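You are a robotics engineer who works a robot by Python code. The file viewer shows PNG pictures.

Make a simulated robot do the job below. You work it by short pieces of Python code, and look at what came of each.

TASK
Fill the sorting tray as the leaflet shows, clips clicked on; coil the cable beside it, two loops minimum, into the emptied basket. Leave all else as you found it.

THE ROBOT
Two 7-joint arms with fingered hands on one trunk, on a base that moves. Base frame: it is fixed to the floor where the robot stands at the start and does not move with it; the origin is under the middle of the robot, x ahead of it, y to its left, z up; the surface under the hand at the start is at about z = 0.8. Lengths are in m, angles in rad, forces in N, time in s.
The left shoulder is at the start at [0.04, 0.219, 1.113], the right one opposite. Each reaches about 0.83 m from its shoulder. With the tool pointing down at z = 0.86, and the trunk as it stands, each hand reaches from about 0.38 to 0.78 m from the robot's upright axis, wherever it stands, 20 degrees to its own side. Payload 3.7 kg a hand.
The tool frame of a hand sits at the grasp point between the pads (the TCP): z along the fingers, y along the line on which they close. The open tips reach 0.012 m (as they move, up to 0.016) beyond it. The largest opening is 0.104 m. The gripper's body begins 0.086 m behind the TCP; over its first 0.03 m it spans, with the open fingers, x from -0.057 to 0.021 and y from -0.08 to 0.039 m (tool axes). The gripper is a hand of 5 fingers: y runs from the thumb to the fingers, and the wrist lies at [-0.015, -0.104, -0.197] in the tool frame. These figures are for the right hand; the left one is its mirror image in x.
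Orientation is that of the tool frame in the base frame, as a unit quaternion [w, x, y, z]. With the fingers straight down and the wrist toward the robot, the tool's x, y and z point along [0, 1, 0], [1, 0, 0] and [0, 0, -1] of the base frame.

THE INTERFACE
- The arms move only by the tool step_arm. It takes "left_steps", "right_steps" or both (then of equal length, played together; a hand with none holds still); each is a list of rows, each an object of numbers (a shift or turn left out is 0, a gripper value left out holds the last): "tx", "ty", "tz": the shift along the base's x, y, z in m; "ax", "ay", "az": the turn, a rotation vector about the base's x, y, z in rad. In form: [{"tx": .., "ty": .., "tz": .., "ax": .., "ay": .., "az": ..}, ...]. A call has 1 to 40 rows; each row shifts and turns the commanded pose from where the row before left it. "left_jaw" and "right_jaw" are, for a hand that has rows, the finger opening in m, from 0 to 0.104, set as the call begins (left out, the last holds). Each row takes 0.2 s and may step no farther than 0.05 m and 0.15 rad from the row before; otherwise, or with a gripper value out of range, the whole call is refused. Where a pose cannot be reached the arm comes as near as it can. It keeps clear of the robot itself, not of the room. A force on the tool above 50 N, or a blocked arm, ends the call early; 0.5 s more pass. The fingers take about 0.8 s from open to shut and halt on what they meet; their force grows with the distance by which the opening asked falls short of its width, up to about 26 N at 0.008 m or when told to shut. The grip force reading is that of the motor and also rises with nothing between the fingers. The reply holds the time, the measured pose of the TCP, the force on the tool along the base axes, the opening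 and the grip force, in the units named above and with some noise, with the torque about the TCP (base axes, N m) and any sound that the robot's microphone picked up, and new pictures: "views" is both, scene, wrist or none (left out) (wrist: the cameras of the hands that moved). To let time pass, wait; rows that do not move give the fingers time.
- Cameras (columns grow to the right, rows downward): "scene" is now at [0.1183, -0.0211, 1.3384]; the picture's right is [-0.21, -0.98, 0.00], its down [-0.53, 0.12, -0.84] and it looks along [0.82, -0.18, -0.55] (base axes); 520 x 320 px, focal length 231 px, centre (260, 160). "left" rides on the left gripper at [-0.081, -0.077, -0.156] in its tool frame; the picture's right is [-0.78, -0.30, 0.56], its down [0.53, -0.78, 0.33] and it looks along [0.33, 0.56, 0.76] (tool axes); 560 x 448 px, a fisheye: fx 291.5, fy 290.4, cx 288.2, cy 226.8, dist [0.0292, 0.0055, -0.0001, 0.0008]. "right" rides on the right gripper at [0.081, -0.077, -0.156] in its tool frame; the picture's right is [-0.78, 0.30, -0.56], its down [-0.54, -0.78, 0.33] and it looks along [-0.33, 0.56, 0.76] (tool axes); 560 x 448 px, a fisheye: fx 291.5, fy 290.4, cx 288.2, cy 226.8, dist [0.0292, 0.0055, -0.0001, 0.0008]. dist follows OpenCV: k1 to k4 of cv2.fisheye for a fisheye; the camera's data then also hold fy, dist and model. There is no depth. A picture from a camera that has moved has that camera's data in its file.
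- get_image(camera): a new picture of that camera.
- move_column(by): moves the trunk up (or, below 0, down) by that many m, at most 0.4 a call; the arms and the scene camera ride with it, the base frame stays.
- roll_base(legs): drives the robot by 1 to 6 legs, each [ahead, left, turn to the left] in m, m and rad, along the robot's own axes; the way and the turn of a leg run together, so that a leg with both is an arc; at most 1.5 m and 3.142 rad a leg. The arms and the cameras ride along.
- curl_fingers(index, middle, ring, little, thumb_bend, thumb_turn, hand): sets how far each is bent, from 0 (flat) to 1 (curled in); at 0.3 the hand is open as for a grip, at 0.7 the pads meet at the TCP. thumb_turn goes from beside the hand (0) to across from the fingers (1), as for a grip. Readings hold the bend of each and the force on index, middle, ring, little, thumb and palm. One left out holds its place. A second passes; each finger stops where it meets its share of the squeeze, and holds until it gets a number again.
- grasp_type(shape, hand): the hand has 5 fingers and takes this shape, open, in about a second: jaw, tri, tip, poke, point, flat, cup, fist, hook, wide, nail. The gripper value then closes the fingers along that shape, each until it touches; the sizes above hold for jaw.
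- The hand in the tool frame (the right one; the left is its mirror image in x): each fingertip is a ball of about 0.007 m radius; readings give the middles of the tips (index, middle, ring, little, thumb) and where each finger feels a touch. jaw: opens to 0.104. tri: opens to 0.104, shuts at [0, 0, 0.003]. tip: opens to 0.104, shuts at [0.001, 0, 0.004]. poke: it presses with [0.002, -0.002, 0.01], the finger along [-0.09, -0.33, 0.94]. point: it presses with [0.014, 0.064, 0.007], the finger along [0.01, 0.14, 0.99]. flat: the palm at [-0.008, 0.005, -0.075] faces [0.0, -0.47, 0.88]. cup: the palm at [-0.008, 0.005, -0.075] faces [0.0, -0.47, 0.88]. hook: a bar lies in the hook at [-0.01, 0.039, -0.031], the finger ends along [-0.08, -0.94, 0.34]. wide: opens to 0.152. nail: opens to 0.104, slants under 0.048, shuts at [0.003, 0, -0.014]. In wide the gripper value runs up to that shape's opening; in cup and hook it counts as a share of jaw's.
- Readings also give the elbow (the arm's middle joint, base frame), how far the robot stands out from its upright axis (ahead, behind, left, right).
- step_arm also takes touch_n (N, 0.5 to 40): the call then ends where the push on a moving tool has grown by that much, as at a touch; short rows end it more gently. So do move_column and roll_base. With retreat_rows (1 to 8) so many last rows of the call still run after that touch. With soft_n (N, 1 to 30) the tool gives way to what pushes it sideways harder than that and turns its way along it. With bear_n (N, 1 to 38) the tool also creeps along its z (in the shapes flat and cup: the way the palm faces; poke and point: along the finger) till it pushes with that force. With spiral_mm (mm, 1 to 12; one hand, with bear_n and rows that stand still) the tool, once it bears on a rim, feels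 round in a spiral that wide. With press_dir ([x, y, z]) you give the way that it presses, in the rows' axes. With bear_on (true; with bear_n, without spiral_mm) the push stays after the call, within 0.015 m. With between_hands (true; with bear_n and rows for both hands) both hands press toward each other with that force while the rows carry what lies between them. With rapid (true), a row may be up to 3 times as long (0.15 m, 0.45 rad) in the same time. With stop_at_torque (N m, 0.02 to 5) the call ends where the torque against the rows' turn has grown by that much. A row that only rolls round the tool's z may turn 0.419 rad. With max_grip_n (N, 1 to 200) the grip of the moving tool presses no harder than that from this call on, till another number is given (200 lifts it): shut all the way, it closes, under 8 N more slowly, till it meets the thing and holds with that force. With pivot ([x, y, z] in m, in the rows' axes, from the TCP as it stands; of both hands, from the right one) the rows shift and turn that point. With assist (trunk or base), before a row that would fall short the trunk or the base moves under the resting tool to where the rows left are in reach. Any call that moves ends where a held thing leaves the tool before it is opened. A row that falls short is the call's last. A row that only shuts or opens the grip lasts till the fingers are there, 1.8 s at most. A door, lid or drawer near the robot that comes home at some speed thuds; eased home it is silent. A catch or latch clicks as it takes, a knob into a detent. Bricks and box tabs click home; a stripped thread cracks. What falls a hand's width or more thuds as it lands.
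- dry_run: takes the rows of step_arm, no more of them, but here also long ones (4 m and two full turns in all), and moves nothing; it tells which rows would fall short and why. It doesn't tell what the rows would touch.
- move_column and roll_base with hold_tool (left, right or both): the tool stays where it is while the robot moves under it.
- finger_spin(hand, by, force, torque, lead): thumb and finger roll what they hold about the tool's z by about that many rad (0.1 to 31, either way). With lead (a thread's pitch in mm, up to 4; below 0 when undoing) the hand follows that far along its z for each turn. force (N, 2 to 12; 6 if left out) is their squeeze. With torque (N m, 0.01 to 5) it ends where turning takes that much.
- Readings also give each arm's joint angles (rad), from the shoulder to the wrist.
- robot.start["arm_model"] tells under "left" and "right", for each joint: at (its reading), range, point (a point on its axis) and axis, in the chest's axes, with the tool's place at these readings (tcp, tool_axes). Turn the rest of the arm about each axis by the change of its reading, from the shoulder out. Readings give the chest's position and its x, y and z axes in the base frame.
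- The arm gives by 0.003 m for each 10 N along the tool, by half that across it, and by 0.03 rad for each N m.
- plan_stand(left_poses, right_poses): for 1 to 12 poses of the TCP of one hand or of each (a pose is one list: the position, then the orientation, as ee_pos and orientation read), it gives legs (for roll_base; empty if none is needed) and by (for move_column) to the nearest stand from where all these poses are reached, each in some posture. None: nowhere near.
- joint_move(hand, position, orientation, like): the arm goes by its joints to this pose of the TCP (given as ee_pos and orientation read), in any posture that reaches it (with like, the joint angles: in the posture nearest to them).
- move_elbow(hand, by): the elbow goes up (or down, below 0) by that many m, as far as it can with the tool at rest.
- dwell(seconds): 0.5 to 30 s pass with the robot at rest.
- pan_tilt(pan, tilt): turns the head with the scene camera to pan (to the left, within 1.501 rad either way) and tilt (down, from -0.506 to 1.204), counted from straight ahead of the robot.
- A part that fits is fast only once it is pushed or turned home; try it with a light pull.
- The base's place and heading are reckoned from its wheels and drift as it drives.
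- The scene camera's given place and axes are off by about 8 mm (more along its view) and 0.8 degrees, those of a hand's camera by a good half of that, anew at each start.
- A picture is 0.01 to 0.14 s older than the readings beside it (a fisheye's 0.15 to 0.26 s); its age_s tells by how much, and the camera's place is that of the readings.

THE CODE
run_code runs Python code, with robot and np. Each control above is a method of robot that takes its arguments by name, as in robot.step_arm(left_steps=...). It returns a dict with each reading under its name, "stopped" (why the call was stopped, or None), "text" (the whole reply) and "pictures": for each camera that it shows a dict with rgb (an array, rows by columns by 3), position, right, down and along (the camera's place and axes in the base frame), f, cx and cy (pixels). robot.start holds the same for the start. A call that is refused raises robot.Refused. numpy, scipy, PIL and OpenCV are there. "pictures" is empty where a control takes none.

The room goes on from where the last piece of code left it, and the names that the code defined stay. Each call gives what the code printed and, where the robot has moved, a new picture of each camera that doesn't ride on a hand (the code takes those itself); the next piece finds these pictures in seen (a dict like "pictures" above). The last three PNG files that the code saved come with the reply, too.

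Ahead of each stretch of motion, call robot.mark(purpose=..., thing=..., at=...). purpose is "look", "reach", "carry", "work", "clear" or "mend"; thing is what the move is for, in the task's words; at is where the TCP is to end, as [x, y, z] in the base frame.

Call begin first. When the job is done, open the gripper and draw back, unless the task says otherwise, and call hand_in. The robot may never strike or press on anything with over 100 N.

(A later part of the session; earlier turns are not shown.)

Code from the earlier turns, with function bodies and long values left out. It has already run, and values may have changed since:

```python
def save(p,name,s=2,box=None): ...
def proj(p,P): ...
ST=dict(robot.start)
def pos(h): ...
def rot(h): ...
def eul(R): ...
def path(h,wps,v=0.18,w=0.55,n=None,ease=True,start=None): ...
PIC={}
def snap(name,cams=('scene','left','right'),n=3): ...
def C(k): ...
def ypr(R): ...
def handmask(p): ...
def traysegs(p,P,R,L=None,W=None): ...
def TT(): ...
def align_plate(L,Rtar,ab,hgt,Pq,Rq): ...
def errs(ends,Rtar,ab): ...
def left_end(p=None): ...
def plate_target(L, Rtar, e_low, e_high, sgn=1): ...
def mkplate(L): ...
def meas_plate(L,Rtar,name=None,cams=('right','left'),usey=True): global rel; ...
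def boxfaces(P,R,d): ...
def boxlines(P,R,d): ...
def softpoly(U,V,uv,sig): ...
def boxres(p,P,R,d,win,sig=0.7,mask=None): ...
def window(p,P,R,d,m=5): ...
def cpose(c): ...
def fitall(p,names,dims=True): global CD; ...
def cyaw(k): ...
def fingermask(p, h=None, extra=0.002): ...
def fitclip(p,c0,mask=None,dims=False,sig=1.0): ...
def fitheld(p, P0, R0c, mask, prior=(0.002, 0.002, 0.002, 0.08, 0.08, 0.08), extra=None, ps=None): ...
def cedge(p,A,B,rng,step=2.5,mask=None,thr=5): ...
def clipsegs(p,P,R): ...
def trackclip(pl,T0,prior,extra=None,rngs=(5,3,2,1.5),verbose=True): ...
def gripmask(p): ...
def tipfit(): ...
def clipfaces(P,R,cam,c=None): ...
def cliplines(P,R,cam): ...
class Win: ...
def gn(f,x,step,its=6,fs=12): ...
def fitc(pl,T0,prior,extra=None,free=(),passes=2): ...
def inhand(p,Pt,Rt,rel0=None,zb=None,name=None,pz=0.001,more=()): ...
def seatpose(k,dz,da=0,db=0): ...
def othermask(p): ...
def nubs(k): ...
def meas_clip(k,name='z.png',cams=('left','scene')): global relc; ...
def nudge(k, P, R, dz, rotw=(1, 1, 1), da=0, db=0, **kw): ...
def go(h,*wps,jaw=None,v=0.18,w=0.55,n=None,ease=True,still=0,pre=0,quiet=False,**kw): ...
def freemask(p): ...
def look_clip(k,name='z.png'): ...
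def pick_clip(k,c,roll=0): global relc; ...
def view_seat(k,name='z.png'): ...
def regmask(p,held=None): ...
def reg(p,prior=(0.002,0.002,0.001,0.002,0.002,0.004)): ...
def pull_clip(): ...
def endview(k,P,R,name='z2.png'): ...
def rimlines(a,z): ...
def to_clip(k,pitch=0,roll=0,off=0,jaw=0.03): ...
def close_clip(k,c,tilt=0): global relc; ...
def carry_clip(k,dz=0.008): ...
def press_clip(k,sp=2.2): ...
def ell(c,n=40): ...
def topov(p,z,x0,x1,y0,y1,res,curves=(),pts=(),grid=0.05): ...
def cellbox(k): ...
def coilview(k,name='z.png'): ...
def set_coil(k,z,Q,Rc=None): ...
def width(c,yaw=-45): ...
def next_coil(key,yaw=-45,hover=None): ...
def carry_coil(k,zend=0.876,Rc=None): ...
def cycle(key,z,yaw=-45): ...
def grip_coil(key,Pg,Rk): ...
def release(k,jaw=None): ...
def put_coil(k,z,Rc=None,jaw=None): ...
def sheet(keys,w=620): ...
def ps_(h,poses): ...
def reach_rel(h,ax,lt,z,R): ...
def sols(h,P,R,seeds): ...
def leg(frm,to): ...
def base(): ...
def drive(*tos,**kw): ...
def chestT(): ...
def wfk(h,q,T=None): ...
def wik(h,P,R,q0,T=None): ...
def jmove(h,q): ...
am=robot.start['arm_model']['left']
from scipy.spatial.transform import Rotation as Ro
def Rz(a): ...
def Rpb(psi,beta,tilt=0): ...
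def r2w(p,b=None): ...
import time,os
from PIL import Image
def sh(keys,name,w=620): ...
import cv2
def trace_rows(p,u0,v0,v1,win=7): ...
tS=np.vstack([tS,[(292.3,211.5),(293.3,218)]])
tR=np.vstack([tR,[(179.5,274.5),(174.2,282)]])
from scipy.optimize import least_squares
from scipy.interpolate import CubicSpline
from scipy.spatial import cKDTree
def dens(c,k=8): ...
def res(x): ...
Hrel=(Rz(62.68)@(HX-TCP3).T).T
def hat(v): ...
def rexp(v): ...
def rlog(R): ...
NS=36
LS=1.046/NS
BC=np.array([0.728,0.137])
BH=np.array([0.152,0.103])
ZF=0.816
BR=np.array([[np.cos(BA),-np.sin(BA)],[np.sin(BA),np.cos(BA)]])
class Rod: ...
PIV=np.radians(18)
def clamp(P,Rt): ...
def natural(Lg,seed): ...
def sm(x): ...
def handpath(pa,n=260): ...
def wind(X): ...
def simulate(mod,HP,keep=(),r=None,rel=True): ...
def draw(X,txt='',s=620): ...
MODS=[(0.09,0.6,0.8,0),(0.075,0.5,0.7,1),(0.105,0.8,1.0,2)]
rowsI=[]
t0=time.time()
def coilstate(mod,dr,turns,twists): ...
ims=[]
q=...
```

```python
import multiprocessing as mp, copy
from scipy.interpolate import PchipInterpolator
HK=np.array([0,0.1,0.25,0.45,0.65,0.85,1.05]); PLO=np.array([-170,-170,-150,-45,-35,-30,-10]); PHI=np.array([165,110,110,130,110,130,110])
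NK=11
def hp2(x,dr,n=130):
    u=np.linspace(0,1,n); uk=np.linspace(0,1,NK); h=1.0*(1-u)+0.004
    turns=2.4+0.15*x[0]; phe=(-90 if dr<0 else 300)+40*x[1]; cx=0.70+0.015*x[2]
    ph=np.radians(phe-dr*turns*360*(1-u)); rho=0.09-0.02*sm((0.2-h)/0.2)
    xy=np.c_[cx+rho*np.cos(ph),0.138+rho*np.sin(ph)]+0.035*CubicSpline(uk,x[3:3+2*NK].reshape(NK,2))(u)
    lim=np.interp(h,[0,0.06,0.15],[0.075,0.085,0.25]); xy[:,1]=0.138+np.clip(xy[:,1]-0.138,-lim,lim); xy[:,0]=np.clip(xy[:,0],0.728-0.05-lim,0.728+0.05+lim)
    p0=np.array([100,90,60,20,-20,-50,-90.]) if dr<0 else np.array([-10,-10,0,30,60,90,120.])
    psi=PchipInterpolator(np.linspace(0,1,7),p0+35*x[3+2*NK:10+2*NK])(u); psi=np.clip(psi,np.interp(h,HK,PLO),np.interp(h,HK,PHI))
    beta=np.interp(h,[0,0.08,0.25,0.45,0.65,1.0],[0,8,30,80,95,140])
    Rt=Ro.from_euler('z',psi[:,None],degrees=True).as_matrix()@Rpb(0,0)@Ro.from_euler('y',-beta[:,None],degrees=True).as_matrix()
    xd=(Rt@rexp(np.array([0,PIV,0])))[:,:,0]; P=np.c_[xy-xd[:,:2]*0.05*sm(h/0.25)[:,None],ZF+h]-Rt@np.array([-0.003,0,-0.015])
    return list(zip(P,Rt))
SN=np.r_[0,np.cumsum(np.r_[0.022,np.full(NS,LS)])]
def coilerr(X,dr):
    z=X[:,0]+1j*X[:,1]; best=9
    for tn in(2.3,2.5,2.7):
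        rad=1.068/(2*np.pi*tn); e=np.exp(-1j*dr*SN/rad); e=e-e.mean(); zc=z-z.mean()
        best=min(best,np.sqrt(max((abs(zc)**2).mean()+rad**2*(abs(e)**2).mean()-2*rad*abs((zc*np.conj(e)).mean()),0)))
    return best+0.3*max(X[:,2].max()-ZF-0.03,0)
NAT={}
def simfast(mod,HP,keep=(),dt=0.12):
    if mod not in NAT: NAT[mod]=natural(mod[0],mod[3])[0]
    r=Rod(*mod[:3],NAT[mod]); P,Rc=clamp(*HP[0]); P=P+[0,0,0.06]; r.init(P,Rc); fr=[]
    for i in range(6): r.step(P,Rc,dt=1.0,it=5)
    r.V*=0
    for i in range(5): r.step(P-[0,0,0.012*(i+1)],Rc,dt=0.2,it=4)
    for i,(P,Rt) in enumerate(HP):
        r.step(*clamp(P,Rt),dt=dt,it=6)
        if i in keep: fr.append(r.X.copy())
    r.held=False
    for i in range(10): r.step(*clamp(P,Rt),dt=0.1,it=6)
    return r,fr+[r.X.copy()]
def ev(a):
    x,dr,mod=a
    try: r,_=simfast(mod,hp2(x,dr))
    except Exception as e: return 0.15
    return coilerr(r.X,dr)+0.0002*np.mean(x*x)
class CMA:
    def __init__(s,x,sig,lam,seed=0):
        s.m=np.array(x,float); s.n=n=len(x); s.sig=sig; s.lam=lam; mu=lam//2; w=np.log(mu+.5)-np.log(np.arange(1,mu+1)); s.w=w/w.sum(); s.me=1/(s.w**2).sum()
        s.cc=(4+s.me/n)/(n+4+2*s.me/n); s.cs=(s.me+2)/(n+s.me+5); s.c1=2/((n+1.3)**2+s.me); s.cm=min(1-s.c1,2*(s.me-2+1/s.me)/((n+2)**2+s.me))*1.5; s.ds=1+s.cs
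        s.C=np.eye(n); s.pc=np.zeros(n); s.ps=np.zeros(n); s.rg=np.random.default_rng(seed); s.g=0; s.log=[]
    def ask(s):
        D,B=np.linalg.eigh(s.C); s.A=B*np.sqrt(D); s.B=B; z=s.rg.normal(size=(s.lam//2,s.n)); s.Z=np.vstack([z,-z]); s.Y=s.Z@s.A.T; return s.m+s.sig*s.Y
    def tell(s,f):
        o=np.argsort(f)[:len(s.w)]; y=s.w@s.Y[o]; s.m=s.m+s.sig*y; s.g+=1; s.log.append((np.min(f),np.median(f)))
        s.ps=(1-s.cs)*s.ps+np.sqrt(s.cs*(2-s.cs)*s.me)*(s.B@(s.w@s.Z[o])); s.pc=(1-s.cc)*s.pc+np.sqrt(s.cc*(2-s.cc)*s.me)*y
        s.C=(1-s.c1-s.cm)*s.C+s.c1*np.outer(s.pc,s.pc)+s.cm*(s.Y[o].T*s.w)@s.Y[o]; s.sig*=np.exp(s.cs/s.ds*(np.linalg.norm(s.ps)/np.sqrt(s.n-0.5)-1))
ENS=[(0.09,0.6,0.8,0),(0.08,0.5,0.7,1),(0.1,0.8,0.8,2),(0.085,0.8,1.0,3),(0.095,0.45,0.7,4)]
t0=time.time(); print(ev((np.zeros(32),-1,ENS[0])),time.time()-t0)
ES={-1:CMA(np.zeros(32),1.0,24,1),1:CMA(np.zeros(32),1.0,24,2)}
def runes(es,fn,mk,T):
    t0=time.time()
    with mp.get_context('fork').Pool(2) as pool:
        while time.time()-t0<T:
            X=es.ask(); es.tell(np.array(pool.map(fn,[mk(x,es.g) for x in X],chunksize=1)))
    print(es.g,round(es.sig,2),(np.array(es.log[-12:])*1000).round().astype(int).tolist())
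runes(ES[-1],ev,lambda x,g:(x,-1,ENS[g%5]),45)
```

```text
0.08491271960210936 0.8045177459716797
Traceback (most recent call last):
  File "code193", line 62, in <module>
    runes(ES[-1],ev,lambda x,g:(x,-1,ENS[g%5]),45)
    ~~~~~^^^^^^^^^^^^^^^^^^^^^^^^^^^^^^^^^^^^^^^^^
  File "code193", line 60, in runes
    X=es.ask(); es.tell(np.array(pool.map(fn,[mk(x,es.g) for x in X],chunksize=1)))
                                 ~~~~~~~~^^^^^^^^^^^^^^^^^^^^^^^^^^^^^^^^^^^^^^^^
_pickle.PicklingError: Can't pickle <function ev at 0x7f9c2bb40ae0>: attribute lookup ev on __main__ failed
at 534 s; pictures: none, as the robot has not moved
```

```python
def pmap(fn,args):
    ctx=mp.get_context('fork'); a,b=ctx.Pipe()
    def work(): b.send([fn(x) for x in args[1::2]])
    p=ctx.Process(target=work); p.start(); mine=[fn(x) for x in args[0::2]]; other=a.recv(); p.join()
    out=[None]*len(args); out[0::2]=mine; out[1::2]=other; return out
def runes(es,fn,mk,T):
    t0=time.time()
    while time.time()-t0<T:
        X=es.ask(); es.tell(np.array(pmap(fn,[mk(x,es.g) for x in X])))
    print(round(time.time()-t0),es.g,round(es.sig,2),(np.array(es.log[-12:])*1000).round().astype(int).tolist())
runes(ES[-1],ev,lambda x,g:(x,-1,ENS[g%5]),80)
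```

```text
81 15 0.96 [[35, 52], [41, 51], [37, 48], [35, 56], [35, 68], [34, 52], [33, 43], [33, 43], [32, 41], [32, 53], [34, 45], [31, 41]]
at 534 s; pictures: none, as the robot has not moved
```

```python
runes(ES[-1],ev,lambda x,g:(x,-1,ENS[g%5]),200)
def viewsol(x,dr,mods,hp=None,name='a1.png'):
    HP=(hp or hp2)(x,dr); rows=[]
    for mod in mods:
        r,fr=simfast(mod,HP,keep=range(9,130,12))
        rows.append(np.hstack([draw(X,'%.2f %.2f e%.0f'%(*np.abs(wind(X)),1000*coilerr(X,dr))) for X in fr]))
    Image.fromarray(np.vstack(rows)).save(name)
    print([( (P.round(3)).tolist(), int(round(eul(Rt)[0]))) for P,Rt in HP[::10]])
viewsol(ES[-1].m,-1,ENS)
```

```text
204 52 0.4 [[26, 31], [29, 32], [26, 32], [28, 32], [26, 34], [27, 29], [28, 30], [26, 30], [27, 31], [28, 33], [26, 28], [28, 29]]
[([0.867, 0.153, 1.83], 115), ([0.641, 0.007, 1.75], 82), ([0.447, 0.023, 1.67], 22), ([0.53, 0.134, 1.59], -17), ([0.728, 0.216, 1.51], -34), ([0.698, 0.192, 1.43], -37), ([0.853, 0.178, 1.351], -35), ([0.804, 0.1, 1.272], -44), ([0.528, 0.075, 1.19], -80), ([0.441, 0.205, 1.109], -105), ([0.454, 0.196, 1.03], -63), ([0.53, 0.195, 0.952], -44), ([0.614, 0.165, 0.875], -56)]
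at 534 s; pictures: a1.png
```

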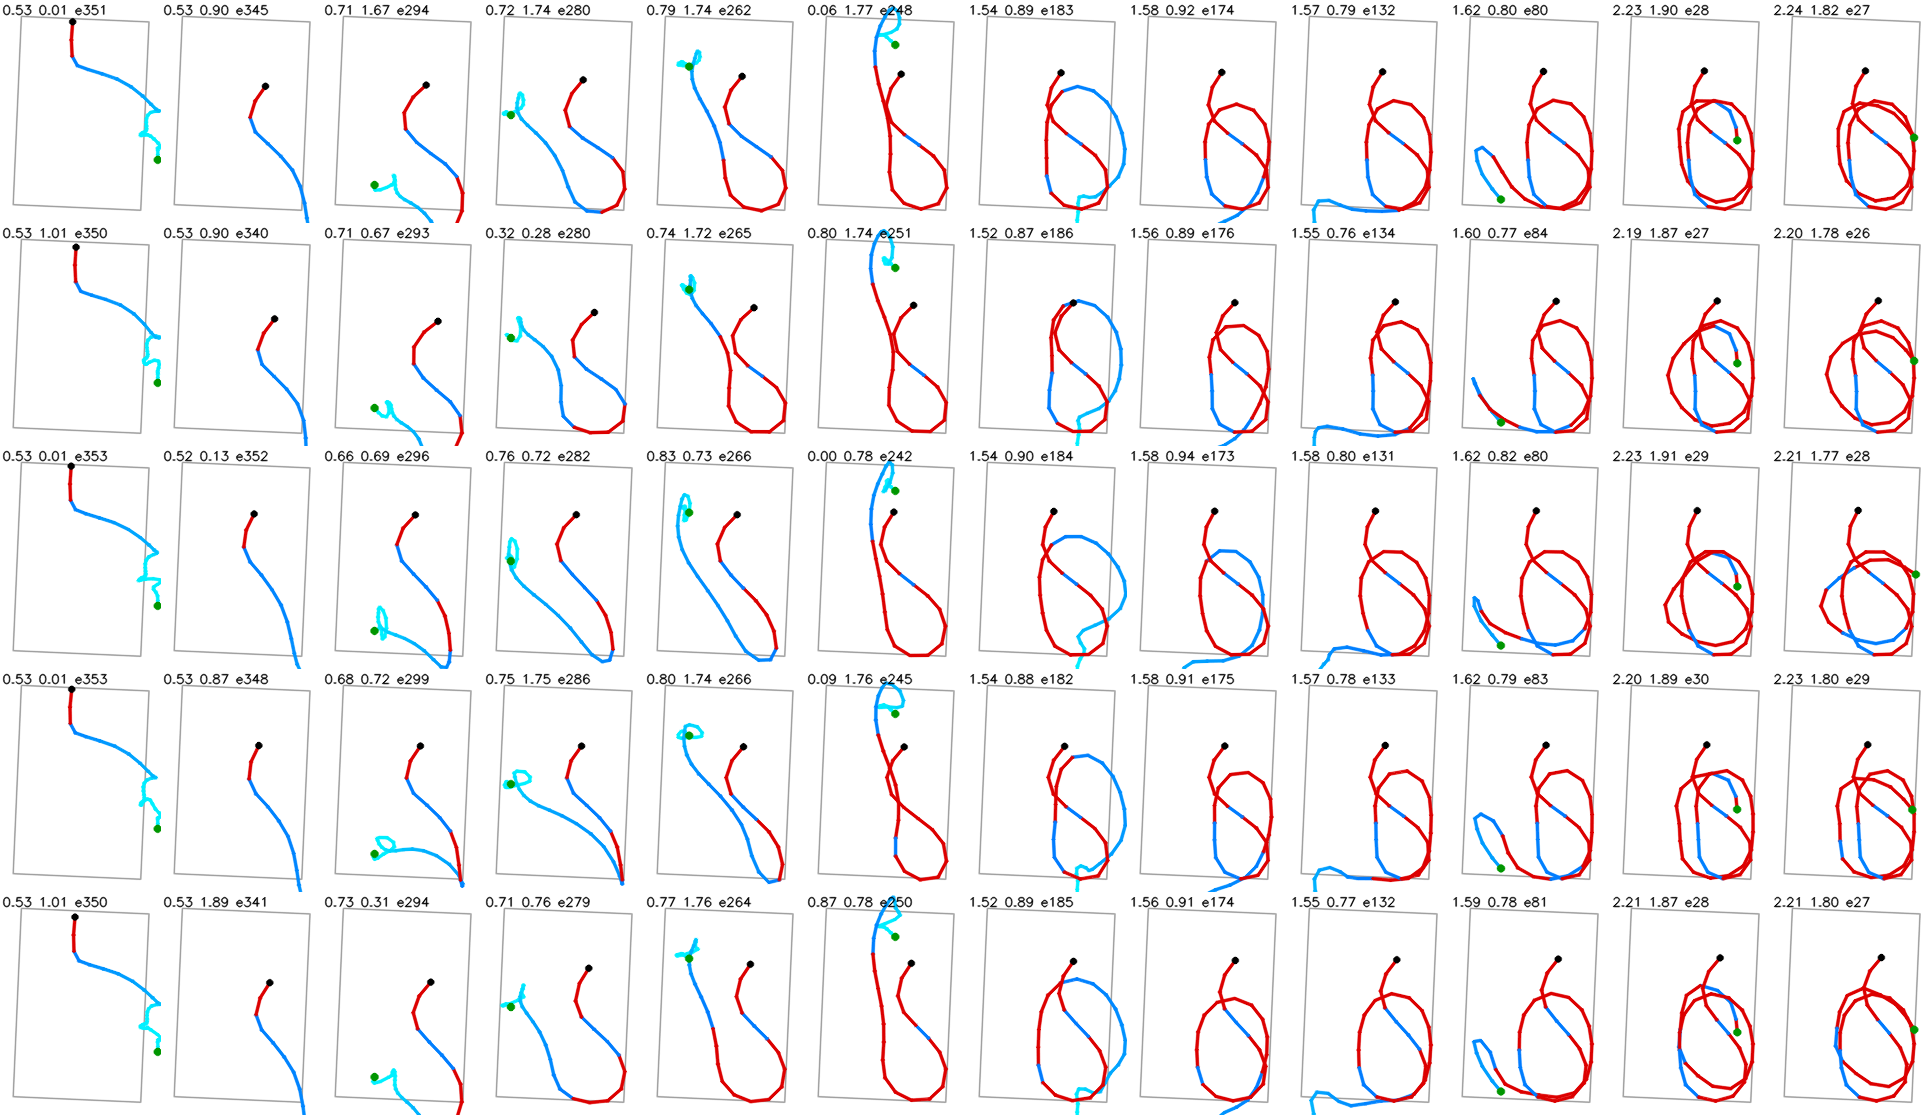

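```python
print(pos('right'),rot('right').round(2),eul(rot('right')),ST['right_joint angles'],ST['right_elbow'])
pr0=PIC['m1r']; Rr0=rot('right'); Pr0=pos('right')
def vcam(P,R):
    p=dict(pr0); D=R@Rr0.T
    p['position']=P+D@(np.array(pr0['position'])-Pr0)
    for k in('right','down','along'): p[k]=D@np.array(pr0[k])
    return p
cab=np.array([[0.585,0.16,z] for z in np.linspace(0.85,1.95,12)])
flo=np.array([np.r_[BC+BR@(BH*k),0.814] for k in([1,1],[1,-1],[-1,-1],[-1,1],[1,1])])
def preview(P,R):
    p=vcam(np.array(P),R); im=pr0['rgb'].copy()
    for u in np.asarray(proj(p,cab)): cv2.circle(im,(int(u[0]),int(u[1])),4,(0,0,255),-1)
    F_=np.vstack([np.linspace(a,b,10) for a,b in zip(flo[:-1],flo[1:])])
    cv2.polylines(im,[np.asarray(proj(p,F_)).astype(np.int32)],True,(255,255,0),2)
    o=wik('right',np.array(P),R,np.array(ST['right_joint angles'])); print(np.round(p['position'],2),o[0].round(2),round(o[1],4))
    return im
def rr(yaw,pit,rl=0): return Rz(yaw)@Ro.from_euler('y',pit,degrees=True).as_matrix()@Ro.from_euler('x',rl,degrees=True).as_matrix()@Rz(-65)@Rr0
cands=[((0.80,-0.06,1.22),rr(100,0)),((0.76,-0.08,1.22),rr(92,-4)),((0.84,-0.07,1.08),rr(95,45)),((0.82,-0.08,1.07),rr(85,50)),((0.80,-0.09,1.08),rr(80,42)),((0.76,-0.10,1.08),rr(70,45))]
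ims=[preview(*c) for c in cands]
Image.fromarray(np.vstack([np.hstack(ims[:3]),np.hstack(ims[3:])])).save('a1.png')
```

```text
[ 0.5305 -0.0775  1.0788] [[-0.95  0.18  0.25]
 [ 0.31  0.54  0.78]
 [ 0.    0.82 -0.57]] [71.9 55.1  0.1] [0.737, 1.049, -1.166, 2.367, 1.206, -0.002, -0.152] [0.3663, -0.5658, 1.1104]
[ 0.77 -0.25  1.25] [ 1.55  0.03 -0.86  0.13  2.48 -1.68 -1.51] 0.0153
[ 0.71 -0.26  1.24] [ 1.23  0.23 -0.53  0.84  2.25 -1.44 -1.22] 0.0
[ 0.79 -0.18  1.23] [ 1.57 -0.07 -0.99  0.13  1.82 -1.52 -1.45] 0.0244
[ 0.75 -0.17  1.23] [ 1.58 -0.08 -1.05  0.13  1.79 -1.5  -1.29] 0.0058
[ 0.72 -0.19  1.22] [ 1.4   0.21 -0.98  0.73  1.82 -1.38 -0.99] 0.0
[ 0.67 -0.18  1.23] [ 1.37  0.45 -1.12  1.23  1.77 -1.18 -0.57] 0.0
at 534 s; pictures: a1.png
```

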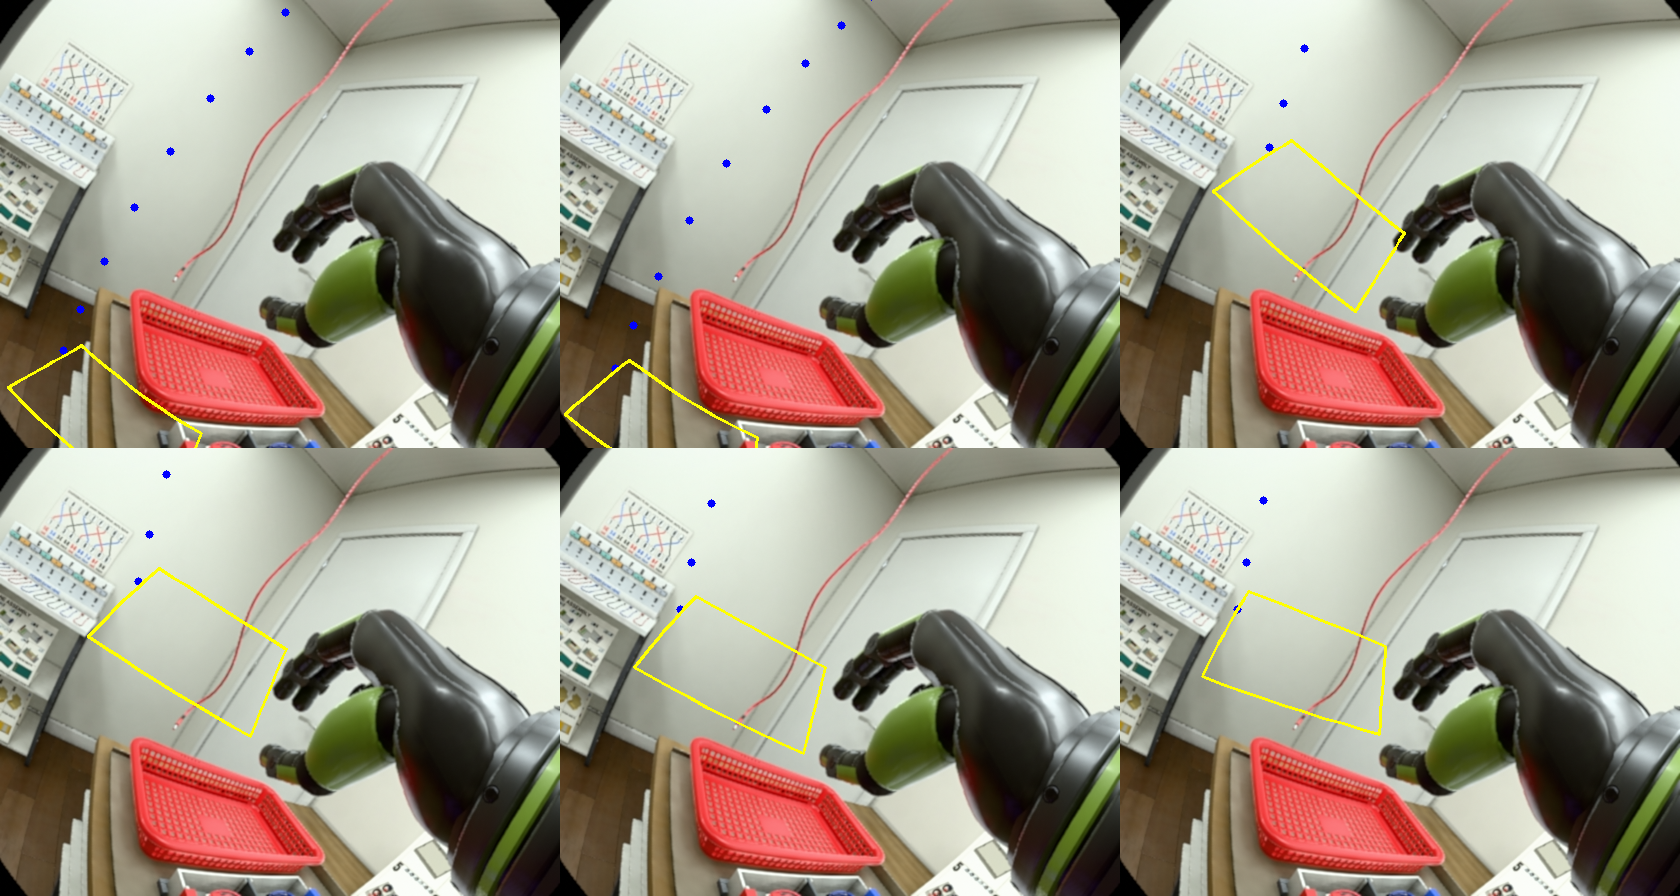

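```python
W1=(np.array([0.74,-0.09,1.26]),rr(96,-18)); W2=(np.array([0.775,-0.09,1.08]),rr(84,33))
Image.fromarray(np.hstack([preview(*W1),preview(*W2)])).save('a1.png')
rows=path('right',[W1,W2]); rows=rows[0] if isinstance(rows,tuple) else rows
t=robot.dry_run(right_steps=rows)['text']; print(t[:300])
snap('m2',cams=('scene','right'),n=3)
if t.startswith('every row'):
    robot.mark(purpose='look',thing='cable',at=[0.775,-0.09,1.08])
    go('right',W1,still=1)
    snap('m3',cams=('scene','right'),n=3)
    save(PIC['m3r'],'a2.png',2); save(PIC['m2r'],'a3.png',2)
```

```text
[ 0.7  -0.28  1.23] [ 1.61  0.44 -1.72  0.88  0.48  1.38  1.38] 0.0
[ 0.7  -0.22  1.2 ] [ 1.29  0.31 -0.92  0.92  1.93 -1.34 -1.04] 0.0
every row is in reach
right fingertips at the last pose, as now bent (base frame): [[0.767, -0.067, 1.087], [0.783, -0.067, 1.086], [0.802, -0.116, 1.128], [0.815, -0.119, 1.134], [0.774, -0.109, 1.07]]
r [ 0.7379 -0.0886  1.262 ] [109.4  72.4  -6.8] F [-0.4, 0.0, 0.1] M [-0.02, 0.0, 0.0] gap 0.0308 gf 0.0 ff [0.0, 0.1, 0.1, 0.0, 0.0, 0.1]  | right joints allow a turn about the tool's z of: [1.745, -0.349]
at 538 s; pictures: scene, a1.png, a2.png, a3.png
```

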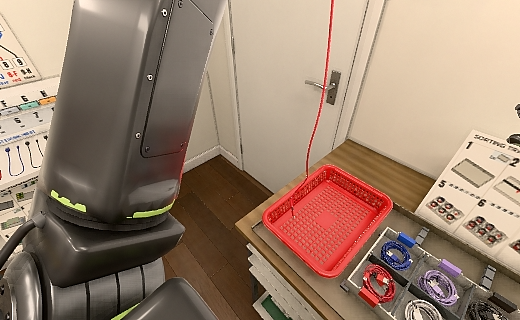

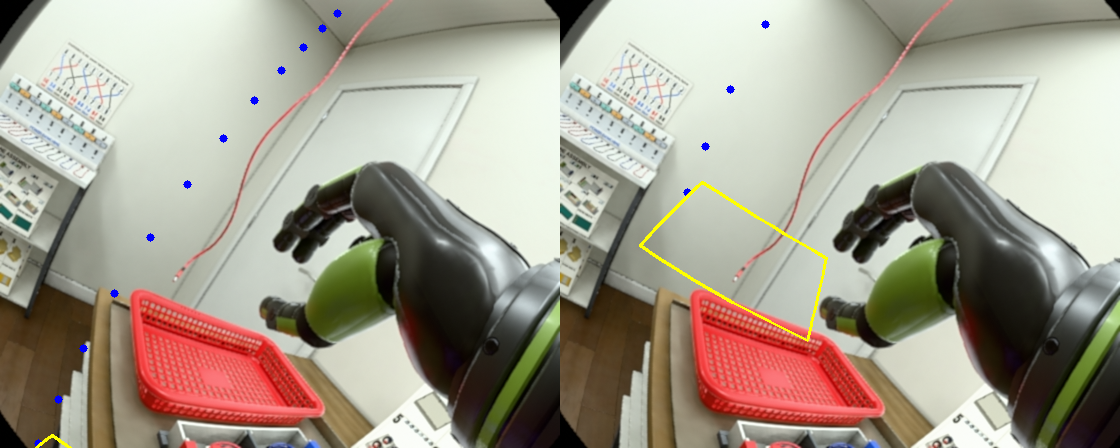

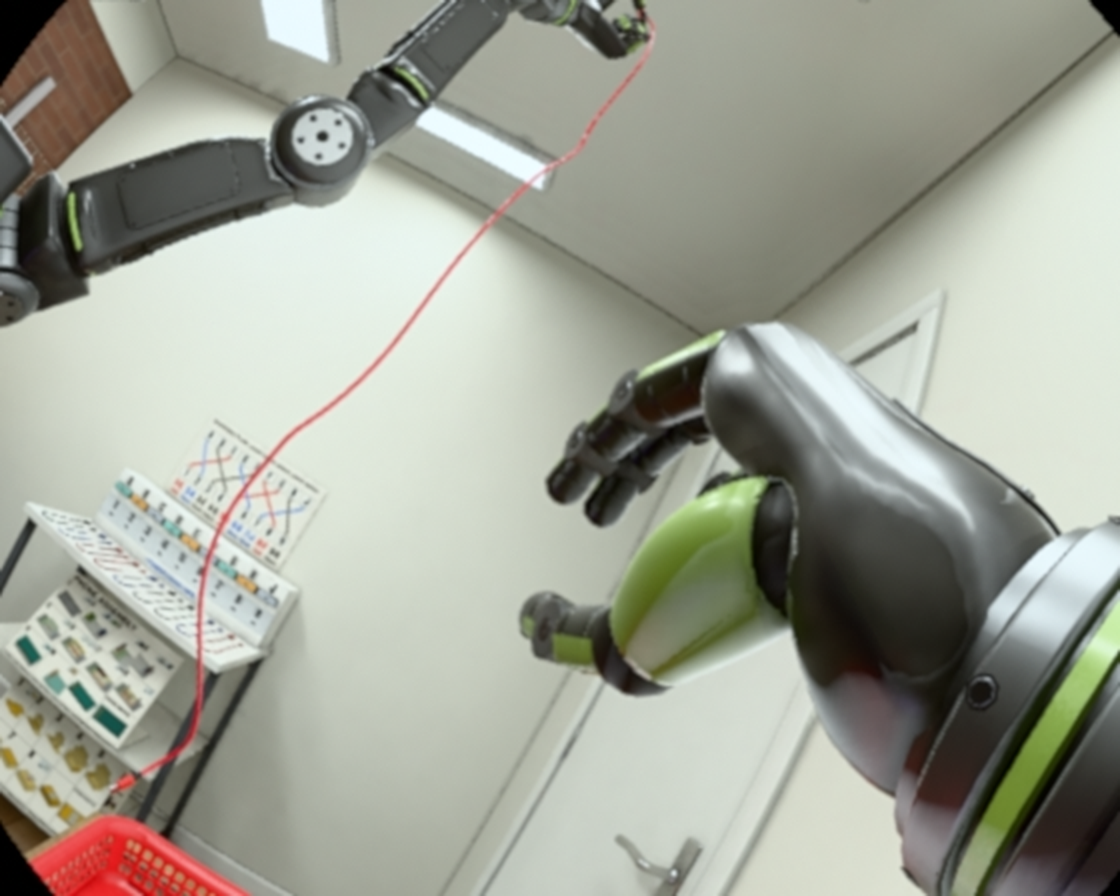

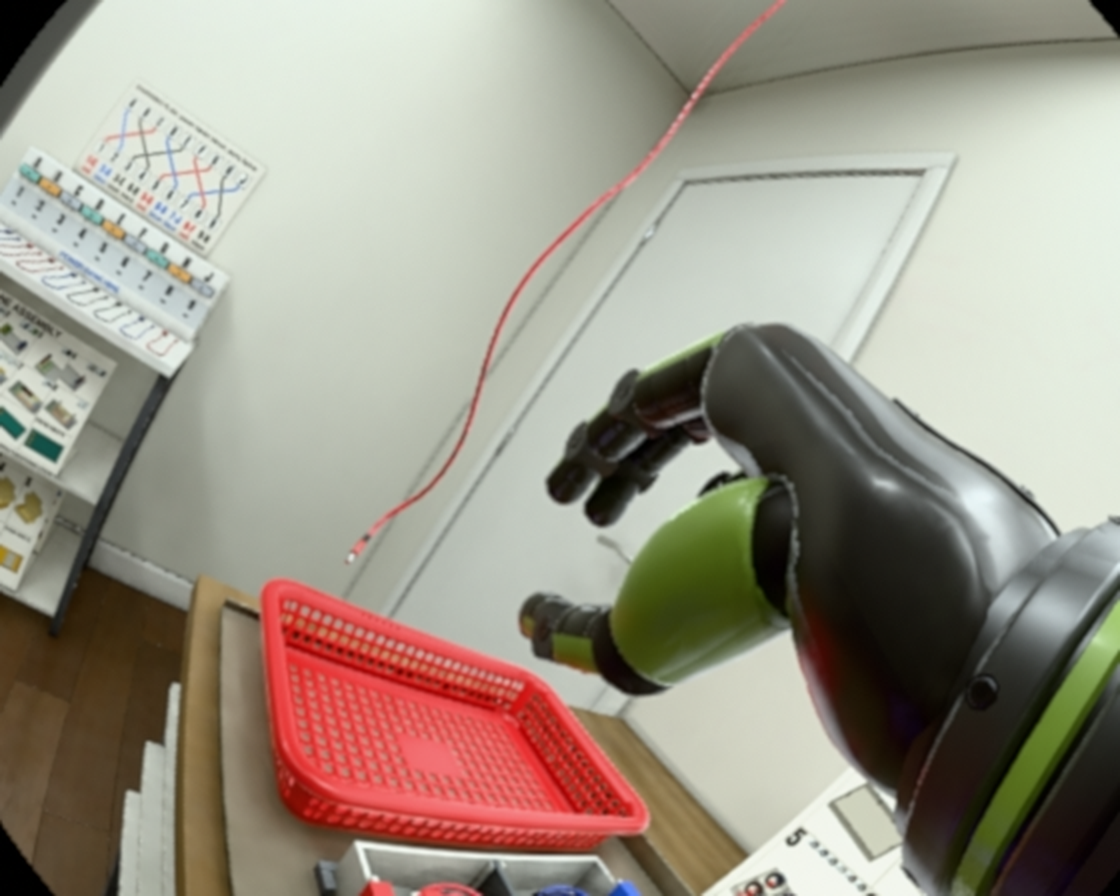

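```python
PL_m,RL_m=pos('left').copy(),rot('left').copy()
go('right',W2,still=1)
snap('m4',cams=('scene','right'),n=4)
from scipy.ndimage import map_coordinates, gaussian_filter1d
def snake(p,poly,half=4,step=2.0,it=2):
    im=p['rgb'].astype(float); red=(im[...,0]-im[...,1])/(im.sum(2)/3+40); c=np.array(poly,float)
    for k in range(it):
        sk=np.r_[0,np.cumsum(np.linalg.norm(np.diff(c,axis=0),axis=1))]; ss=np.linspace(0,sk[-1],int(sk[-1]/step)+1)
        cs=CubicSpline(sk,c); c=cs(ss); tg=cs(ss,1); tg/=np.linalg.norm(tg,axis=1)[:,None]; nr=np.c_[-tg[:,1],tg[:,0]]
        o=np.linspace(-half,half,int(8*half)+1); Q=c[:,None]+nr[:,None]*o[None,:,None]
        v=map_coordinates(red,[Q[...,1],Q[...,0]],order=1,mode='nearest'); lo=np.percentile(v,30,axis=1)[:,None]; v=np.clip(v-lo-0.4*(v.max(1)[:,None]-lo),0,None)+1e-9
        c=c+nr*gaussian_filter1d((v*o).sum(1)/v.sum(1),1.0,mode='nearest')[:,None]; half=max(half*0.6,2.5)
    return c
TRC={}
TRC['m3r']=snake(PIC['m3r'],np.array([(652,24),(649,46),(625,82),(594,124),(577,151),(545,172),(500,211),(450,270),(400,336),(350,389),(292,434),(250,481),(215,541),(201,610),(200,690),(192,736),(160,764),(138,776)])/2-0.25)
TRC['m2r']=snake(PIC['m2r'],np.array([(778,5),(735,48),(690,106),(650,160),(600,205),(545,260),(505,320),(480,390),(460,450),(428,491),(390,517),(375,532)])/2-0.25)
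TRC['k2r']=snake(PIC['k2r'],np.array([(950,152),(890,228),(850,320),(800,412),(700,540),(650,620),(600,722),(520,856),(430,985),(370,1100),(320,1196),(240,1292),(202,1355),(208,1415)])/5+[60,160]-0.4)
TRC['k2s']=snake(PIC['k2s'],np.array([(272,255),(288,380),(275,470),(256,570),(263,700),(267,790),(256,900),(258,1020),(257,1110),(240,1190),(229,1240)])/7+[235,90]-0.4,half=3)
TRC['k4s']=tS[:-2:2]; TRC['k4r']=tR[:-2:2]
TRC['m3s']=trace_rows(PIC['m3s'],332,0,164)[::2]
TIPS={'m3r':(56.3,395.3),'m2r':(173.6,281.4),'k4r':(174.2,282),'k4s':(293.3,218),'k2s':(268.4,274.5)}
ims=[]
for k in('m3r','m2r','k2r','k2s','m3s'):
    im=cv2.resize(PIC[k]['rgb'],None,fx=2,fy=2,interpolation=cv2.INTER_CUBIC)
    for u in TRC[k][::2]: cv2.circle(im,(int(u[0]*2+1),int(u[1]*2+1)),1,(0,0,255),-1)
    if k in TIPS: cv2.circle(im,(int(TIPS[k][0]*2+1),int(TIPS[k][1]*2+1)),3,(0,255,0),1)
    x0=max(int(TRC[k][:,0].min()*2)-40,0); im=im[:,x0:int(TRC[k][:,0].max()*2)+20]; ims.append(np.pad(im,((0,896-im.shape[0]),(0,4),(0,0))))
Image.fromarray(np.hstack(ims)).save('a1.png'); save(PIC['m4r'],'a2.png',2)
```

```text
r [ 0.7743 -0.0882  1.0815] [88.4 22.   3.9] F [0.0, 0.3, 0.3] M [0.02, -0.04, 0.0] gap 0.0308 gf 0.0 ff [0.1, 0.0, 0.1, 0.0, 0.1, 0.0]  | right joints allow a turn about the tool's z of: [1.047, -0.349]
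at 540 s; pictures: scene, a1.png, a2.png
```

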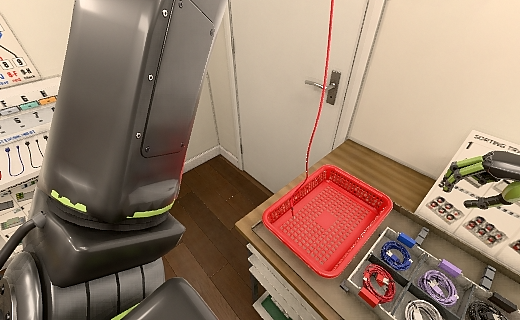

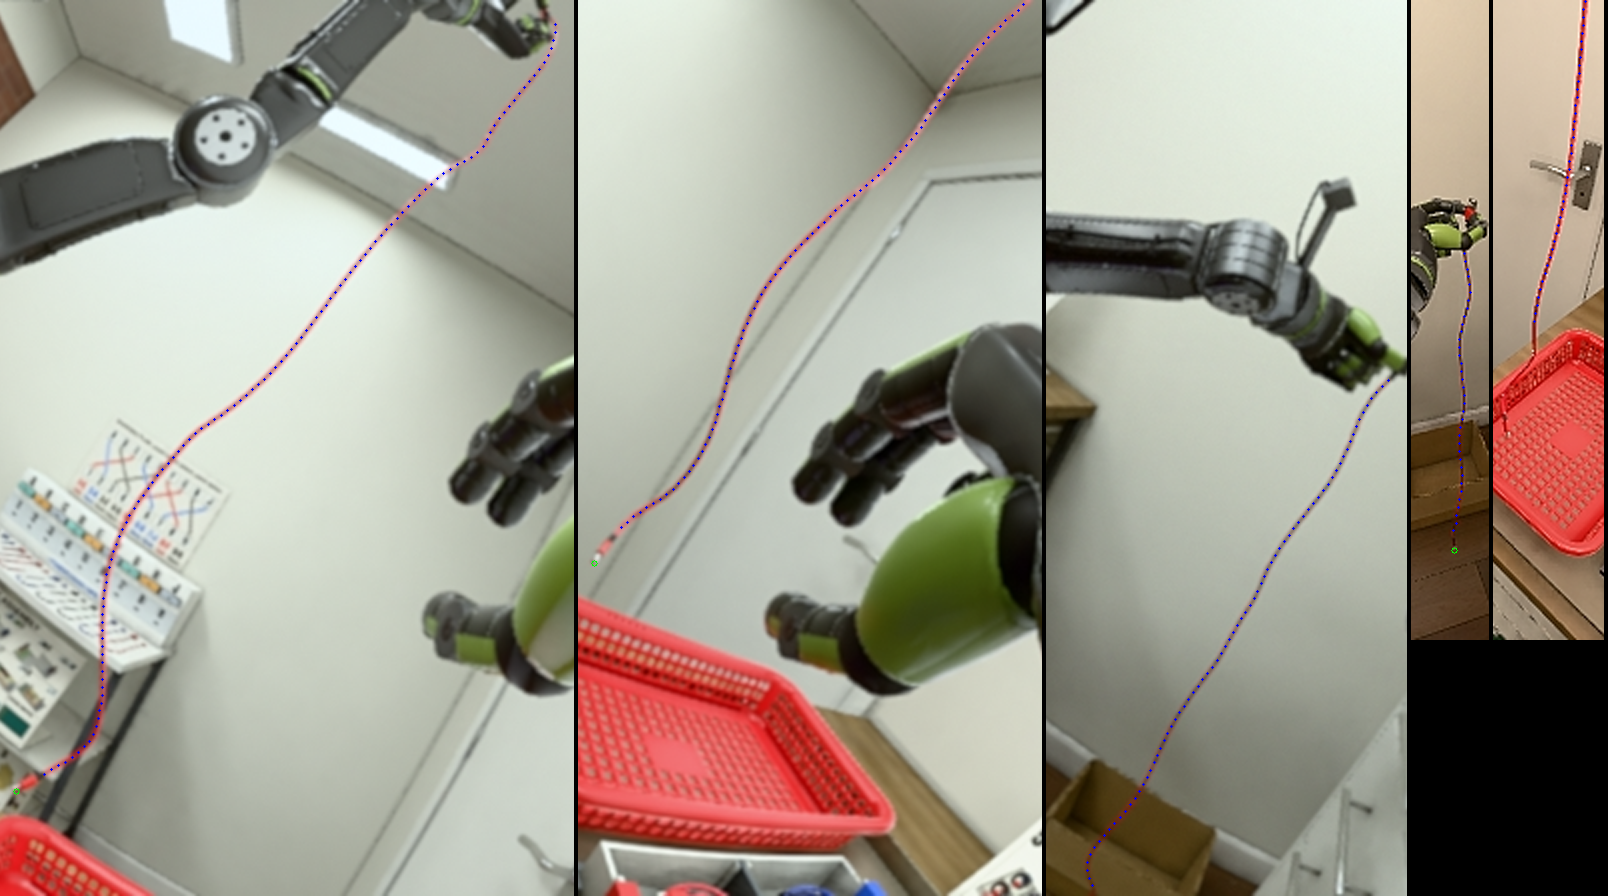

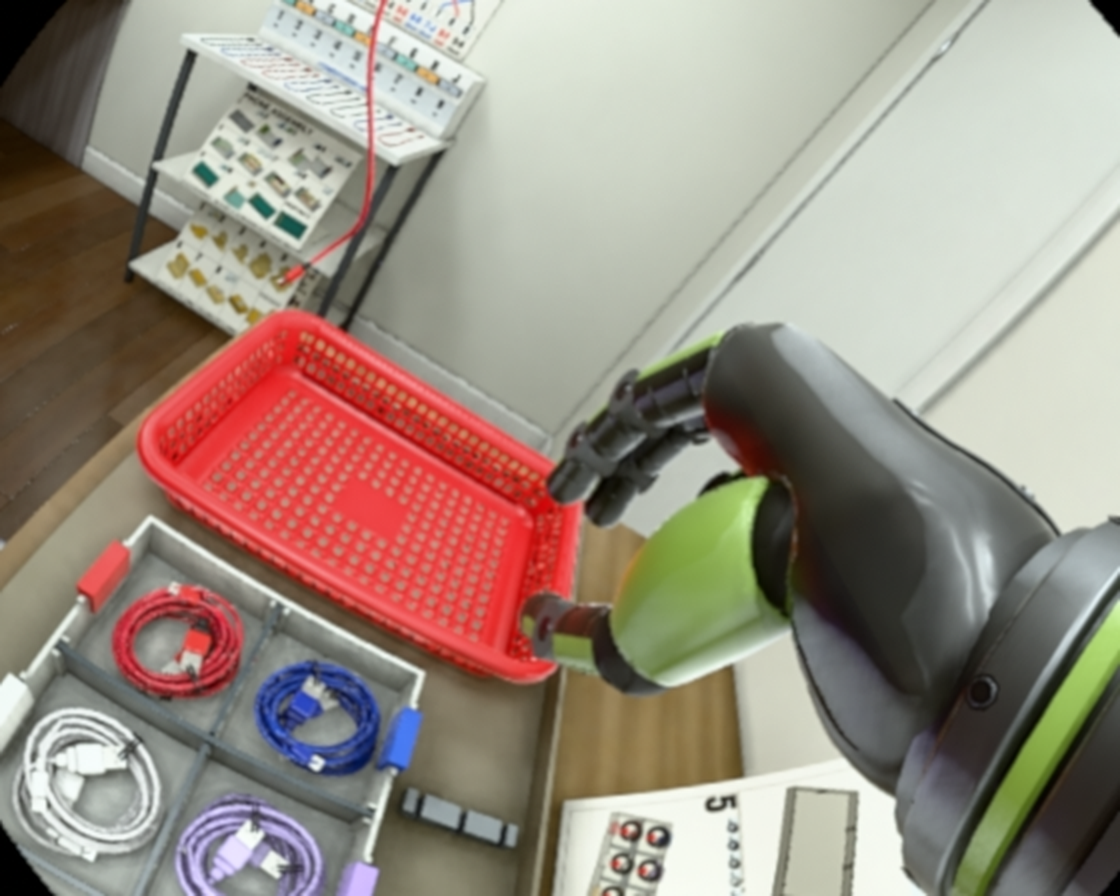

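```python
TRC['m4r']=snake(PIC['m4r'],np.array([(381,4),(372,60),(371,130),(370,190),(358,226),(330,250),(308,265)])/2-0.25); TIPS['m4r']=(138.5,143.5)
HP_={'k4':(np.array([0.4541,-0.9994,1.9565]),-62.68),'m':(PL_m,np.degrees(base()[2])),'k2':(np.array([0.6636,-1.0712,1.1508]),-62.68+12.8)}
print(PL_m,eul(RL_m),np.degrees(base()[2]))
KEYS=['k4s','k4r','m2r','m3r','m3s','m4r','k2s','k2r']; CP={k:C(k) for k in KEYS}
NZ=38
def unpack(x):
    zs=np.linspace(x[2*NZ],-0.028,NZ); zz=np.linspace(zs[0],zs[-1],1400)
    return np.c_[CubicSpline(zs,x[:NZ])(zz),CubicSpline(zs,x[NZ:2*NZ])(zz),zz]
def place(X,k,x):
    e=x[2*NZ+1:]
    if k[:2]=='k2':
        P,a=HP_['k2']; return (Rz(a+100*e[3])@(X-[0.045,-0.012,0]).T).T+P+e[:3]
    P,a=HP_['k4' if k[0]=='k' else 'm']; return (Rz(a)@X.T).T+P
def cdist(uv,t):
    d,i=cKDTree(uv).query(t); i=np.clip(i,1,len(uv)-2); tg=uv[i+1]-uv[i-1]; tg/=np.linalg.norm(tg,axis=1)[:,None]+1e-12
    e=t-uv[i]; return e[:,0]*tg[:,1]-e[:,1]*tg[:,0]
def res2(x,det=False):
    X=unpack(x); r=[]; off=x[2*NZ+5:].reshape(-1,3)
    for j,k in enumerate(KEYS):
        Xw=place(X,k,x); p=CP[k]; c=np.array(p['position']); Xw=c+(Xw-c)@rexp(off[j]).T
        uv=np.asarray(proj(p,Xw)); t=TRC[k]
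        if k=='k2r': t=t[14:]
        if k=='k2s': t=t[10:]
        d=cdist(uv,t); r.append(d)
        if k in TIPS: r.append(1.0*(uv[0]-TIPS[k]))
        if det: print(k,d.std().round(2),(uv[0]-TIPS[k]).round(1) if k in TIPS else '',(off[j]*1000).round(1))
    r+= [150*np.diff(x[:NZ],3),150*np.diff(x[NZ:2*NZ],3),off.ravel()/0.004*2,(X[-1,:2]-[0.008,-0.004])/0.003,[x[2*NZ+4]/0.1]]
    return np.concatenate(r)
zs=np.linspace(-1.007,-0.028,NZ); x0=np.r_[np.interp(zs,np.r_[Hrel[:,2],-0.15,-0.028],np.r_[Hrel[:,0],0.04,0.01]),np.interp(zs,np.r_[Hrel[:,2],-0.15],np.r_[Hrel[:,1],-0.012]),-1.007,0,0,-0.02,0,np.zeros(3*len(KEYS))]
sH=least_squares(res2,x0,x_scale=0.01,loss='soft_l1',max_nfev=25); res2(sH.x,True)
XH=unpack(sH.x); print((XH[::40]*1000).round().astype(int).tolist(), sH.x[2*NZ:2*NZ+5].round(4), np.linalg.norm(np.diff(XH,axis=0),axis=1).sum())
im=np.full((1100,1100,3),255,np.uint8)
for j in(0,1):
    cv2.line(im,(200+350*j,0),(200+350*j,1100),(200,200,200)); cv2.polylines(im,[np.c_[200+350*j+(XH[:,j]-XH[:,j].mean())*3000,-XH[:,2]*1000+30].astype(np.int32)],False,(255,0,0),2,cv2.LINE_AA)
cv2.polylines(im,[np.c_[900-XH[:,1]*4000,600-XH[:,0]*4000].astype(np.int32)],False,(0,0,255),2,cv2.LINE_AA)
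Image.fromarray(im).save('a1.png')
```

```text
[0.5459 0.1724 1.9558] [  64.    -0.2 -149.9] 1.7188733853924696
k4s 0.19 [-0.2 -0.5] [ 0.4 -0.5  5.3]
k4r 0.21 [0.3 0.3] [ 1.7  0.  -0.9]
m2r 0.16 [-0.2  0.5] [ 4.   1.3 -0.2]
m3r 0.15 [-1.1  0.3] [ 0.8 -1.   0.2]
m3s 0.15  [-0.5 -0.1 -1.1]
m4r 0.24 [ 0.8 -0.8] [-7.  -1.6  1. ]
k2s 0.28 [-0.8 -0. ] [-0.3  0.5  0.2]
k2r 0.11  [-0.1 -0.1 -0.2]
[[32, -12, -1006], [47, 11, -978], [60, 14, -950], [64, 3, -922], [59, -8, -894], [48, -18, -866], [35, -24, -838], [23, -28, -810], [17, -30, -782], [16, -31, -755], [19, -33, -727], [23, -34, -699], [30, -31, -671], [38, -26, -643], [42, -22, -615], [43, -18, -587], [43, -15, -559], [42, -14, -531], [42, -13, -503], [42, -14, -475], [43, -15, -447], [45, -17, -419], [48, -16, -391], [50, -11, -363], [55, -4, -335], [58, 2, -307], [56, 4, -279], [52, 2, -251], [51, -2, -223], [51, -6, -195], [51, -12, -167], [49, -16, -139], [43, -20, -111], [34, -22, -83], [22, -17, -55]] [-1.0063  0.      0.0124  0.0073 -0.0924] 1.030287085582637
at 540 s; pictures: a1.png
```

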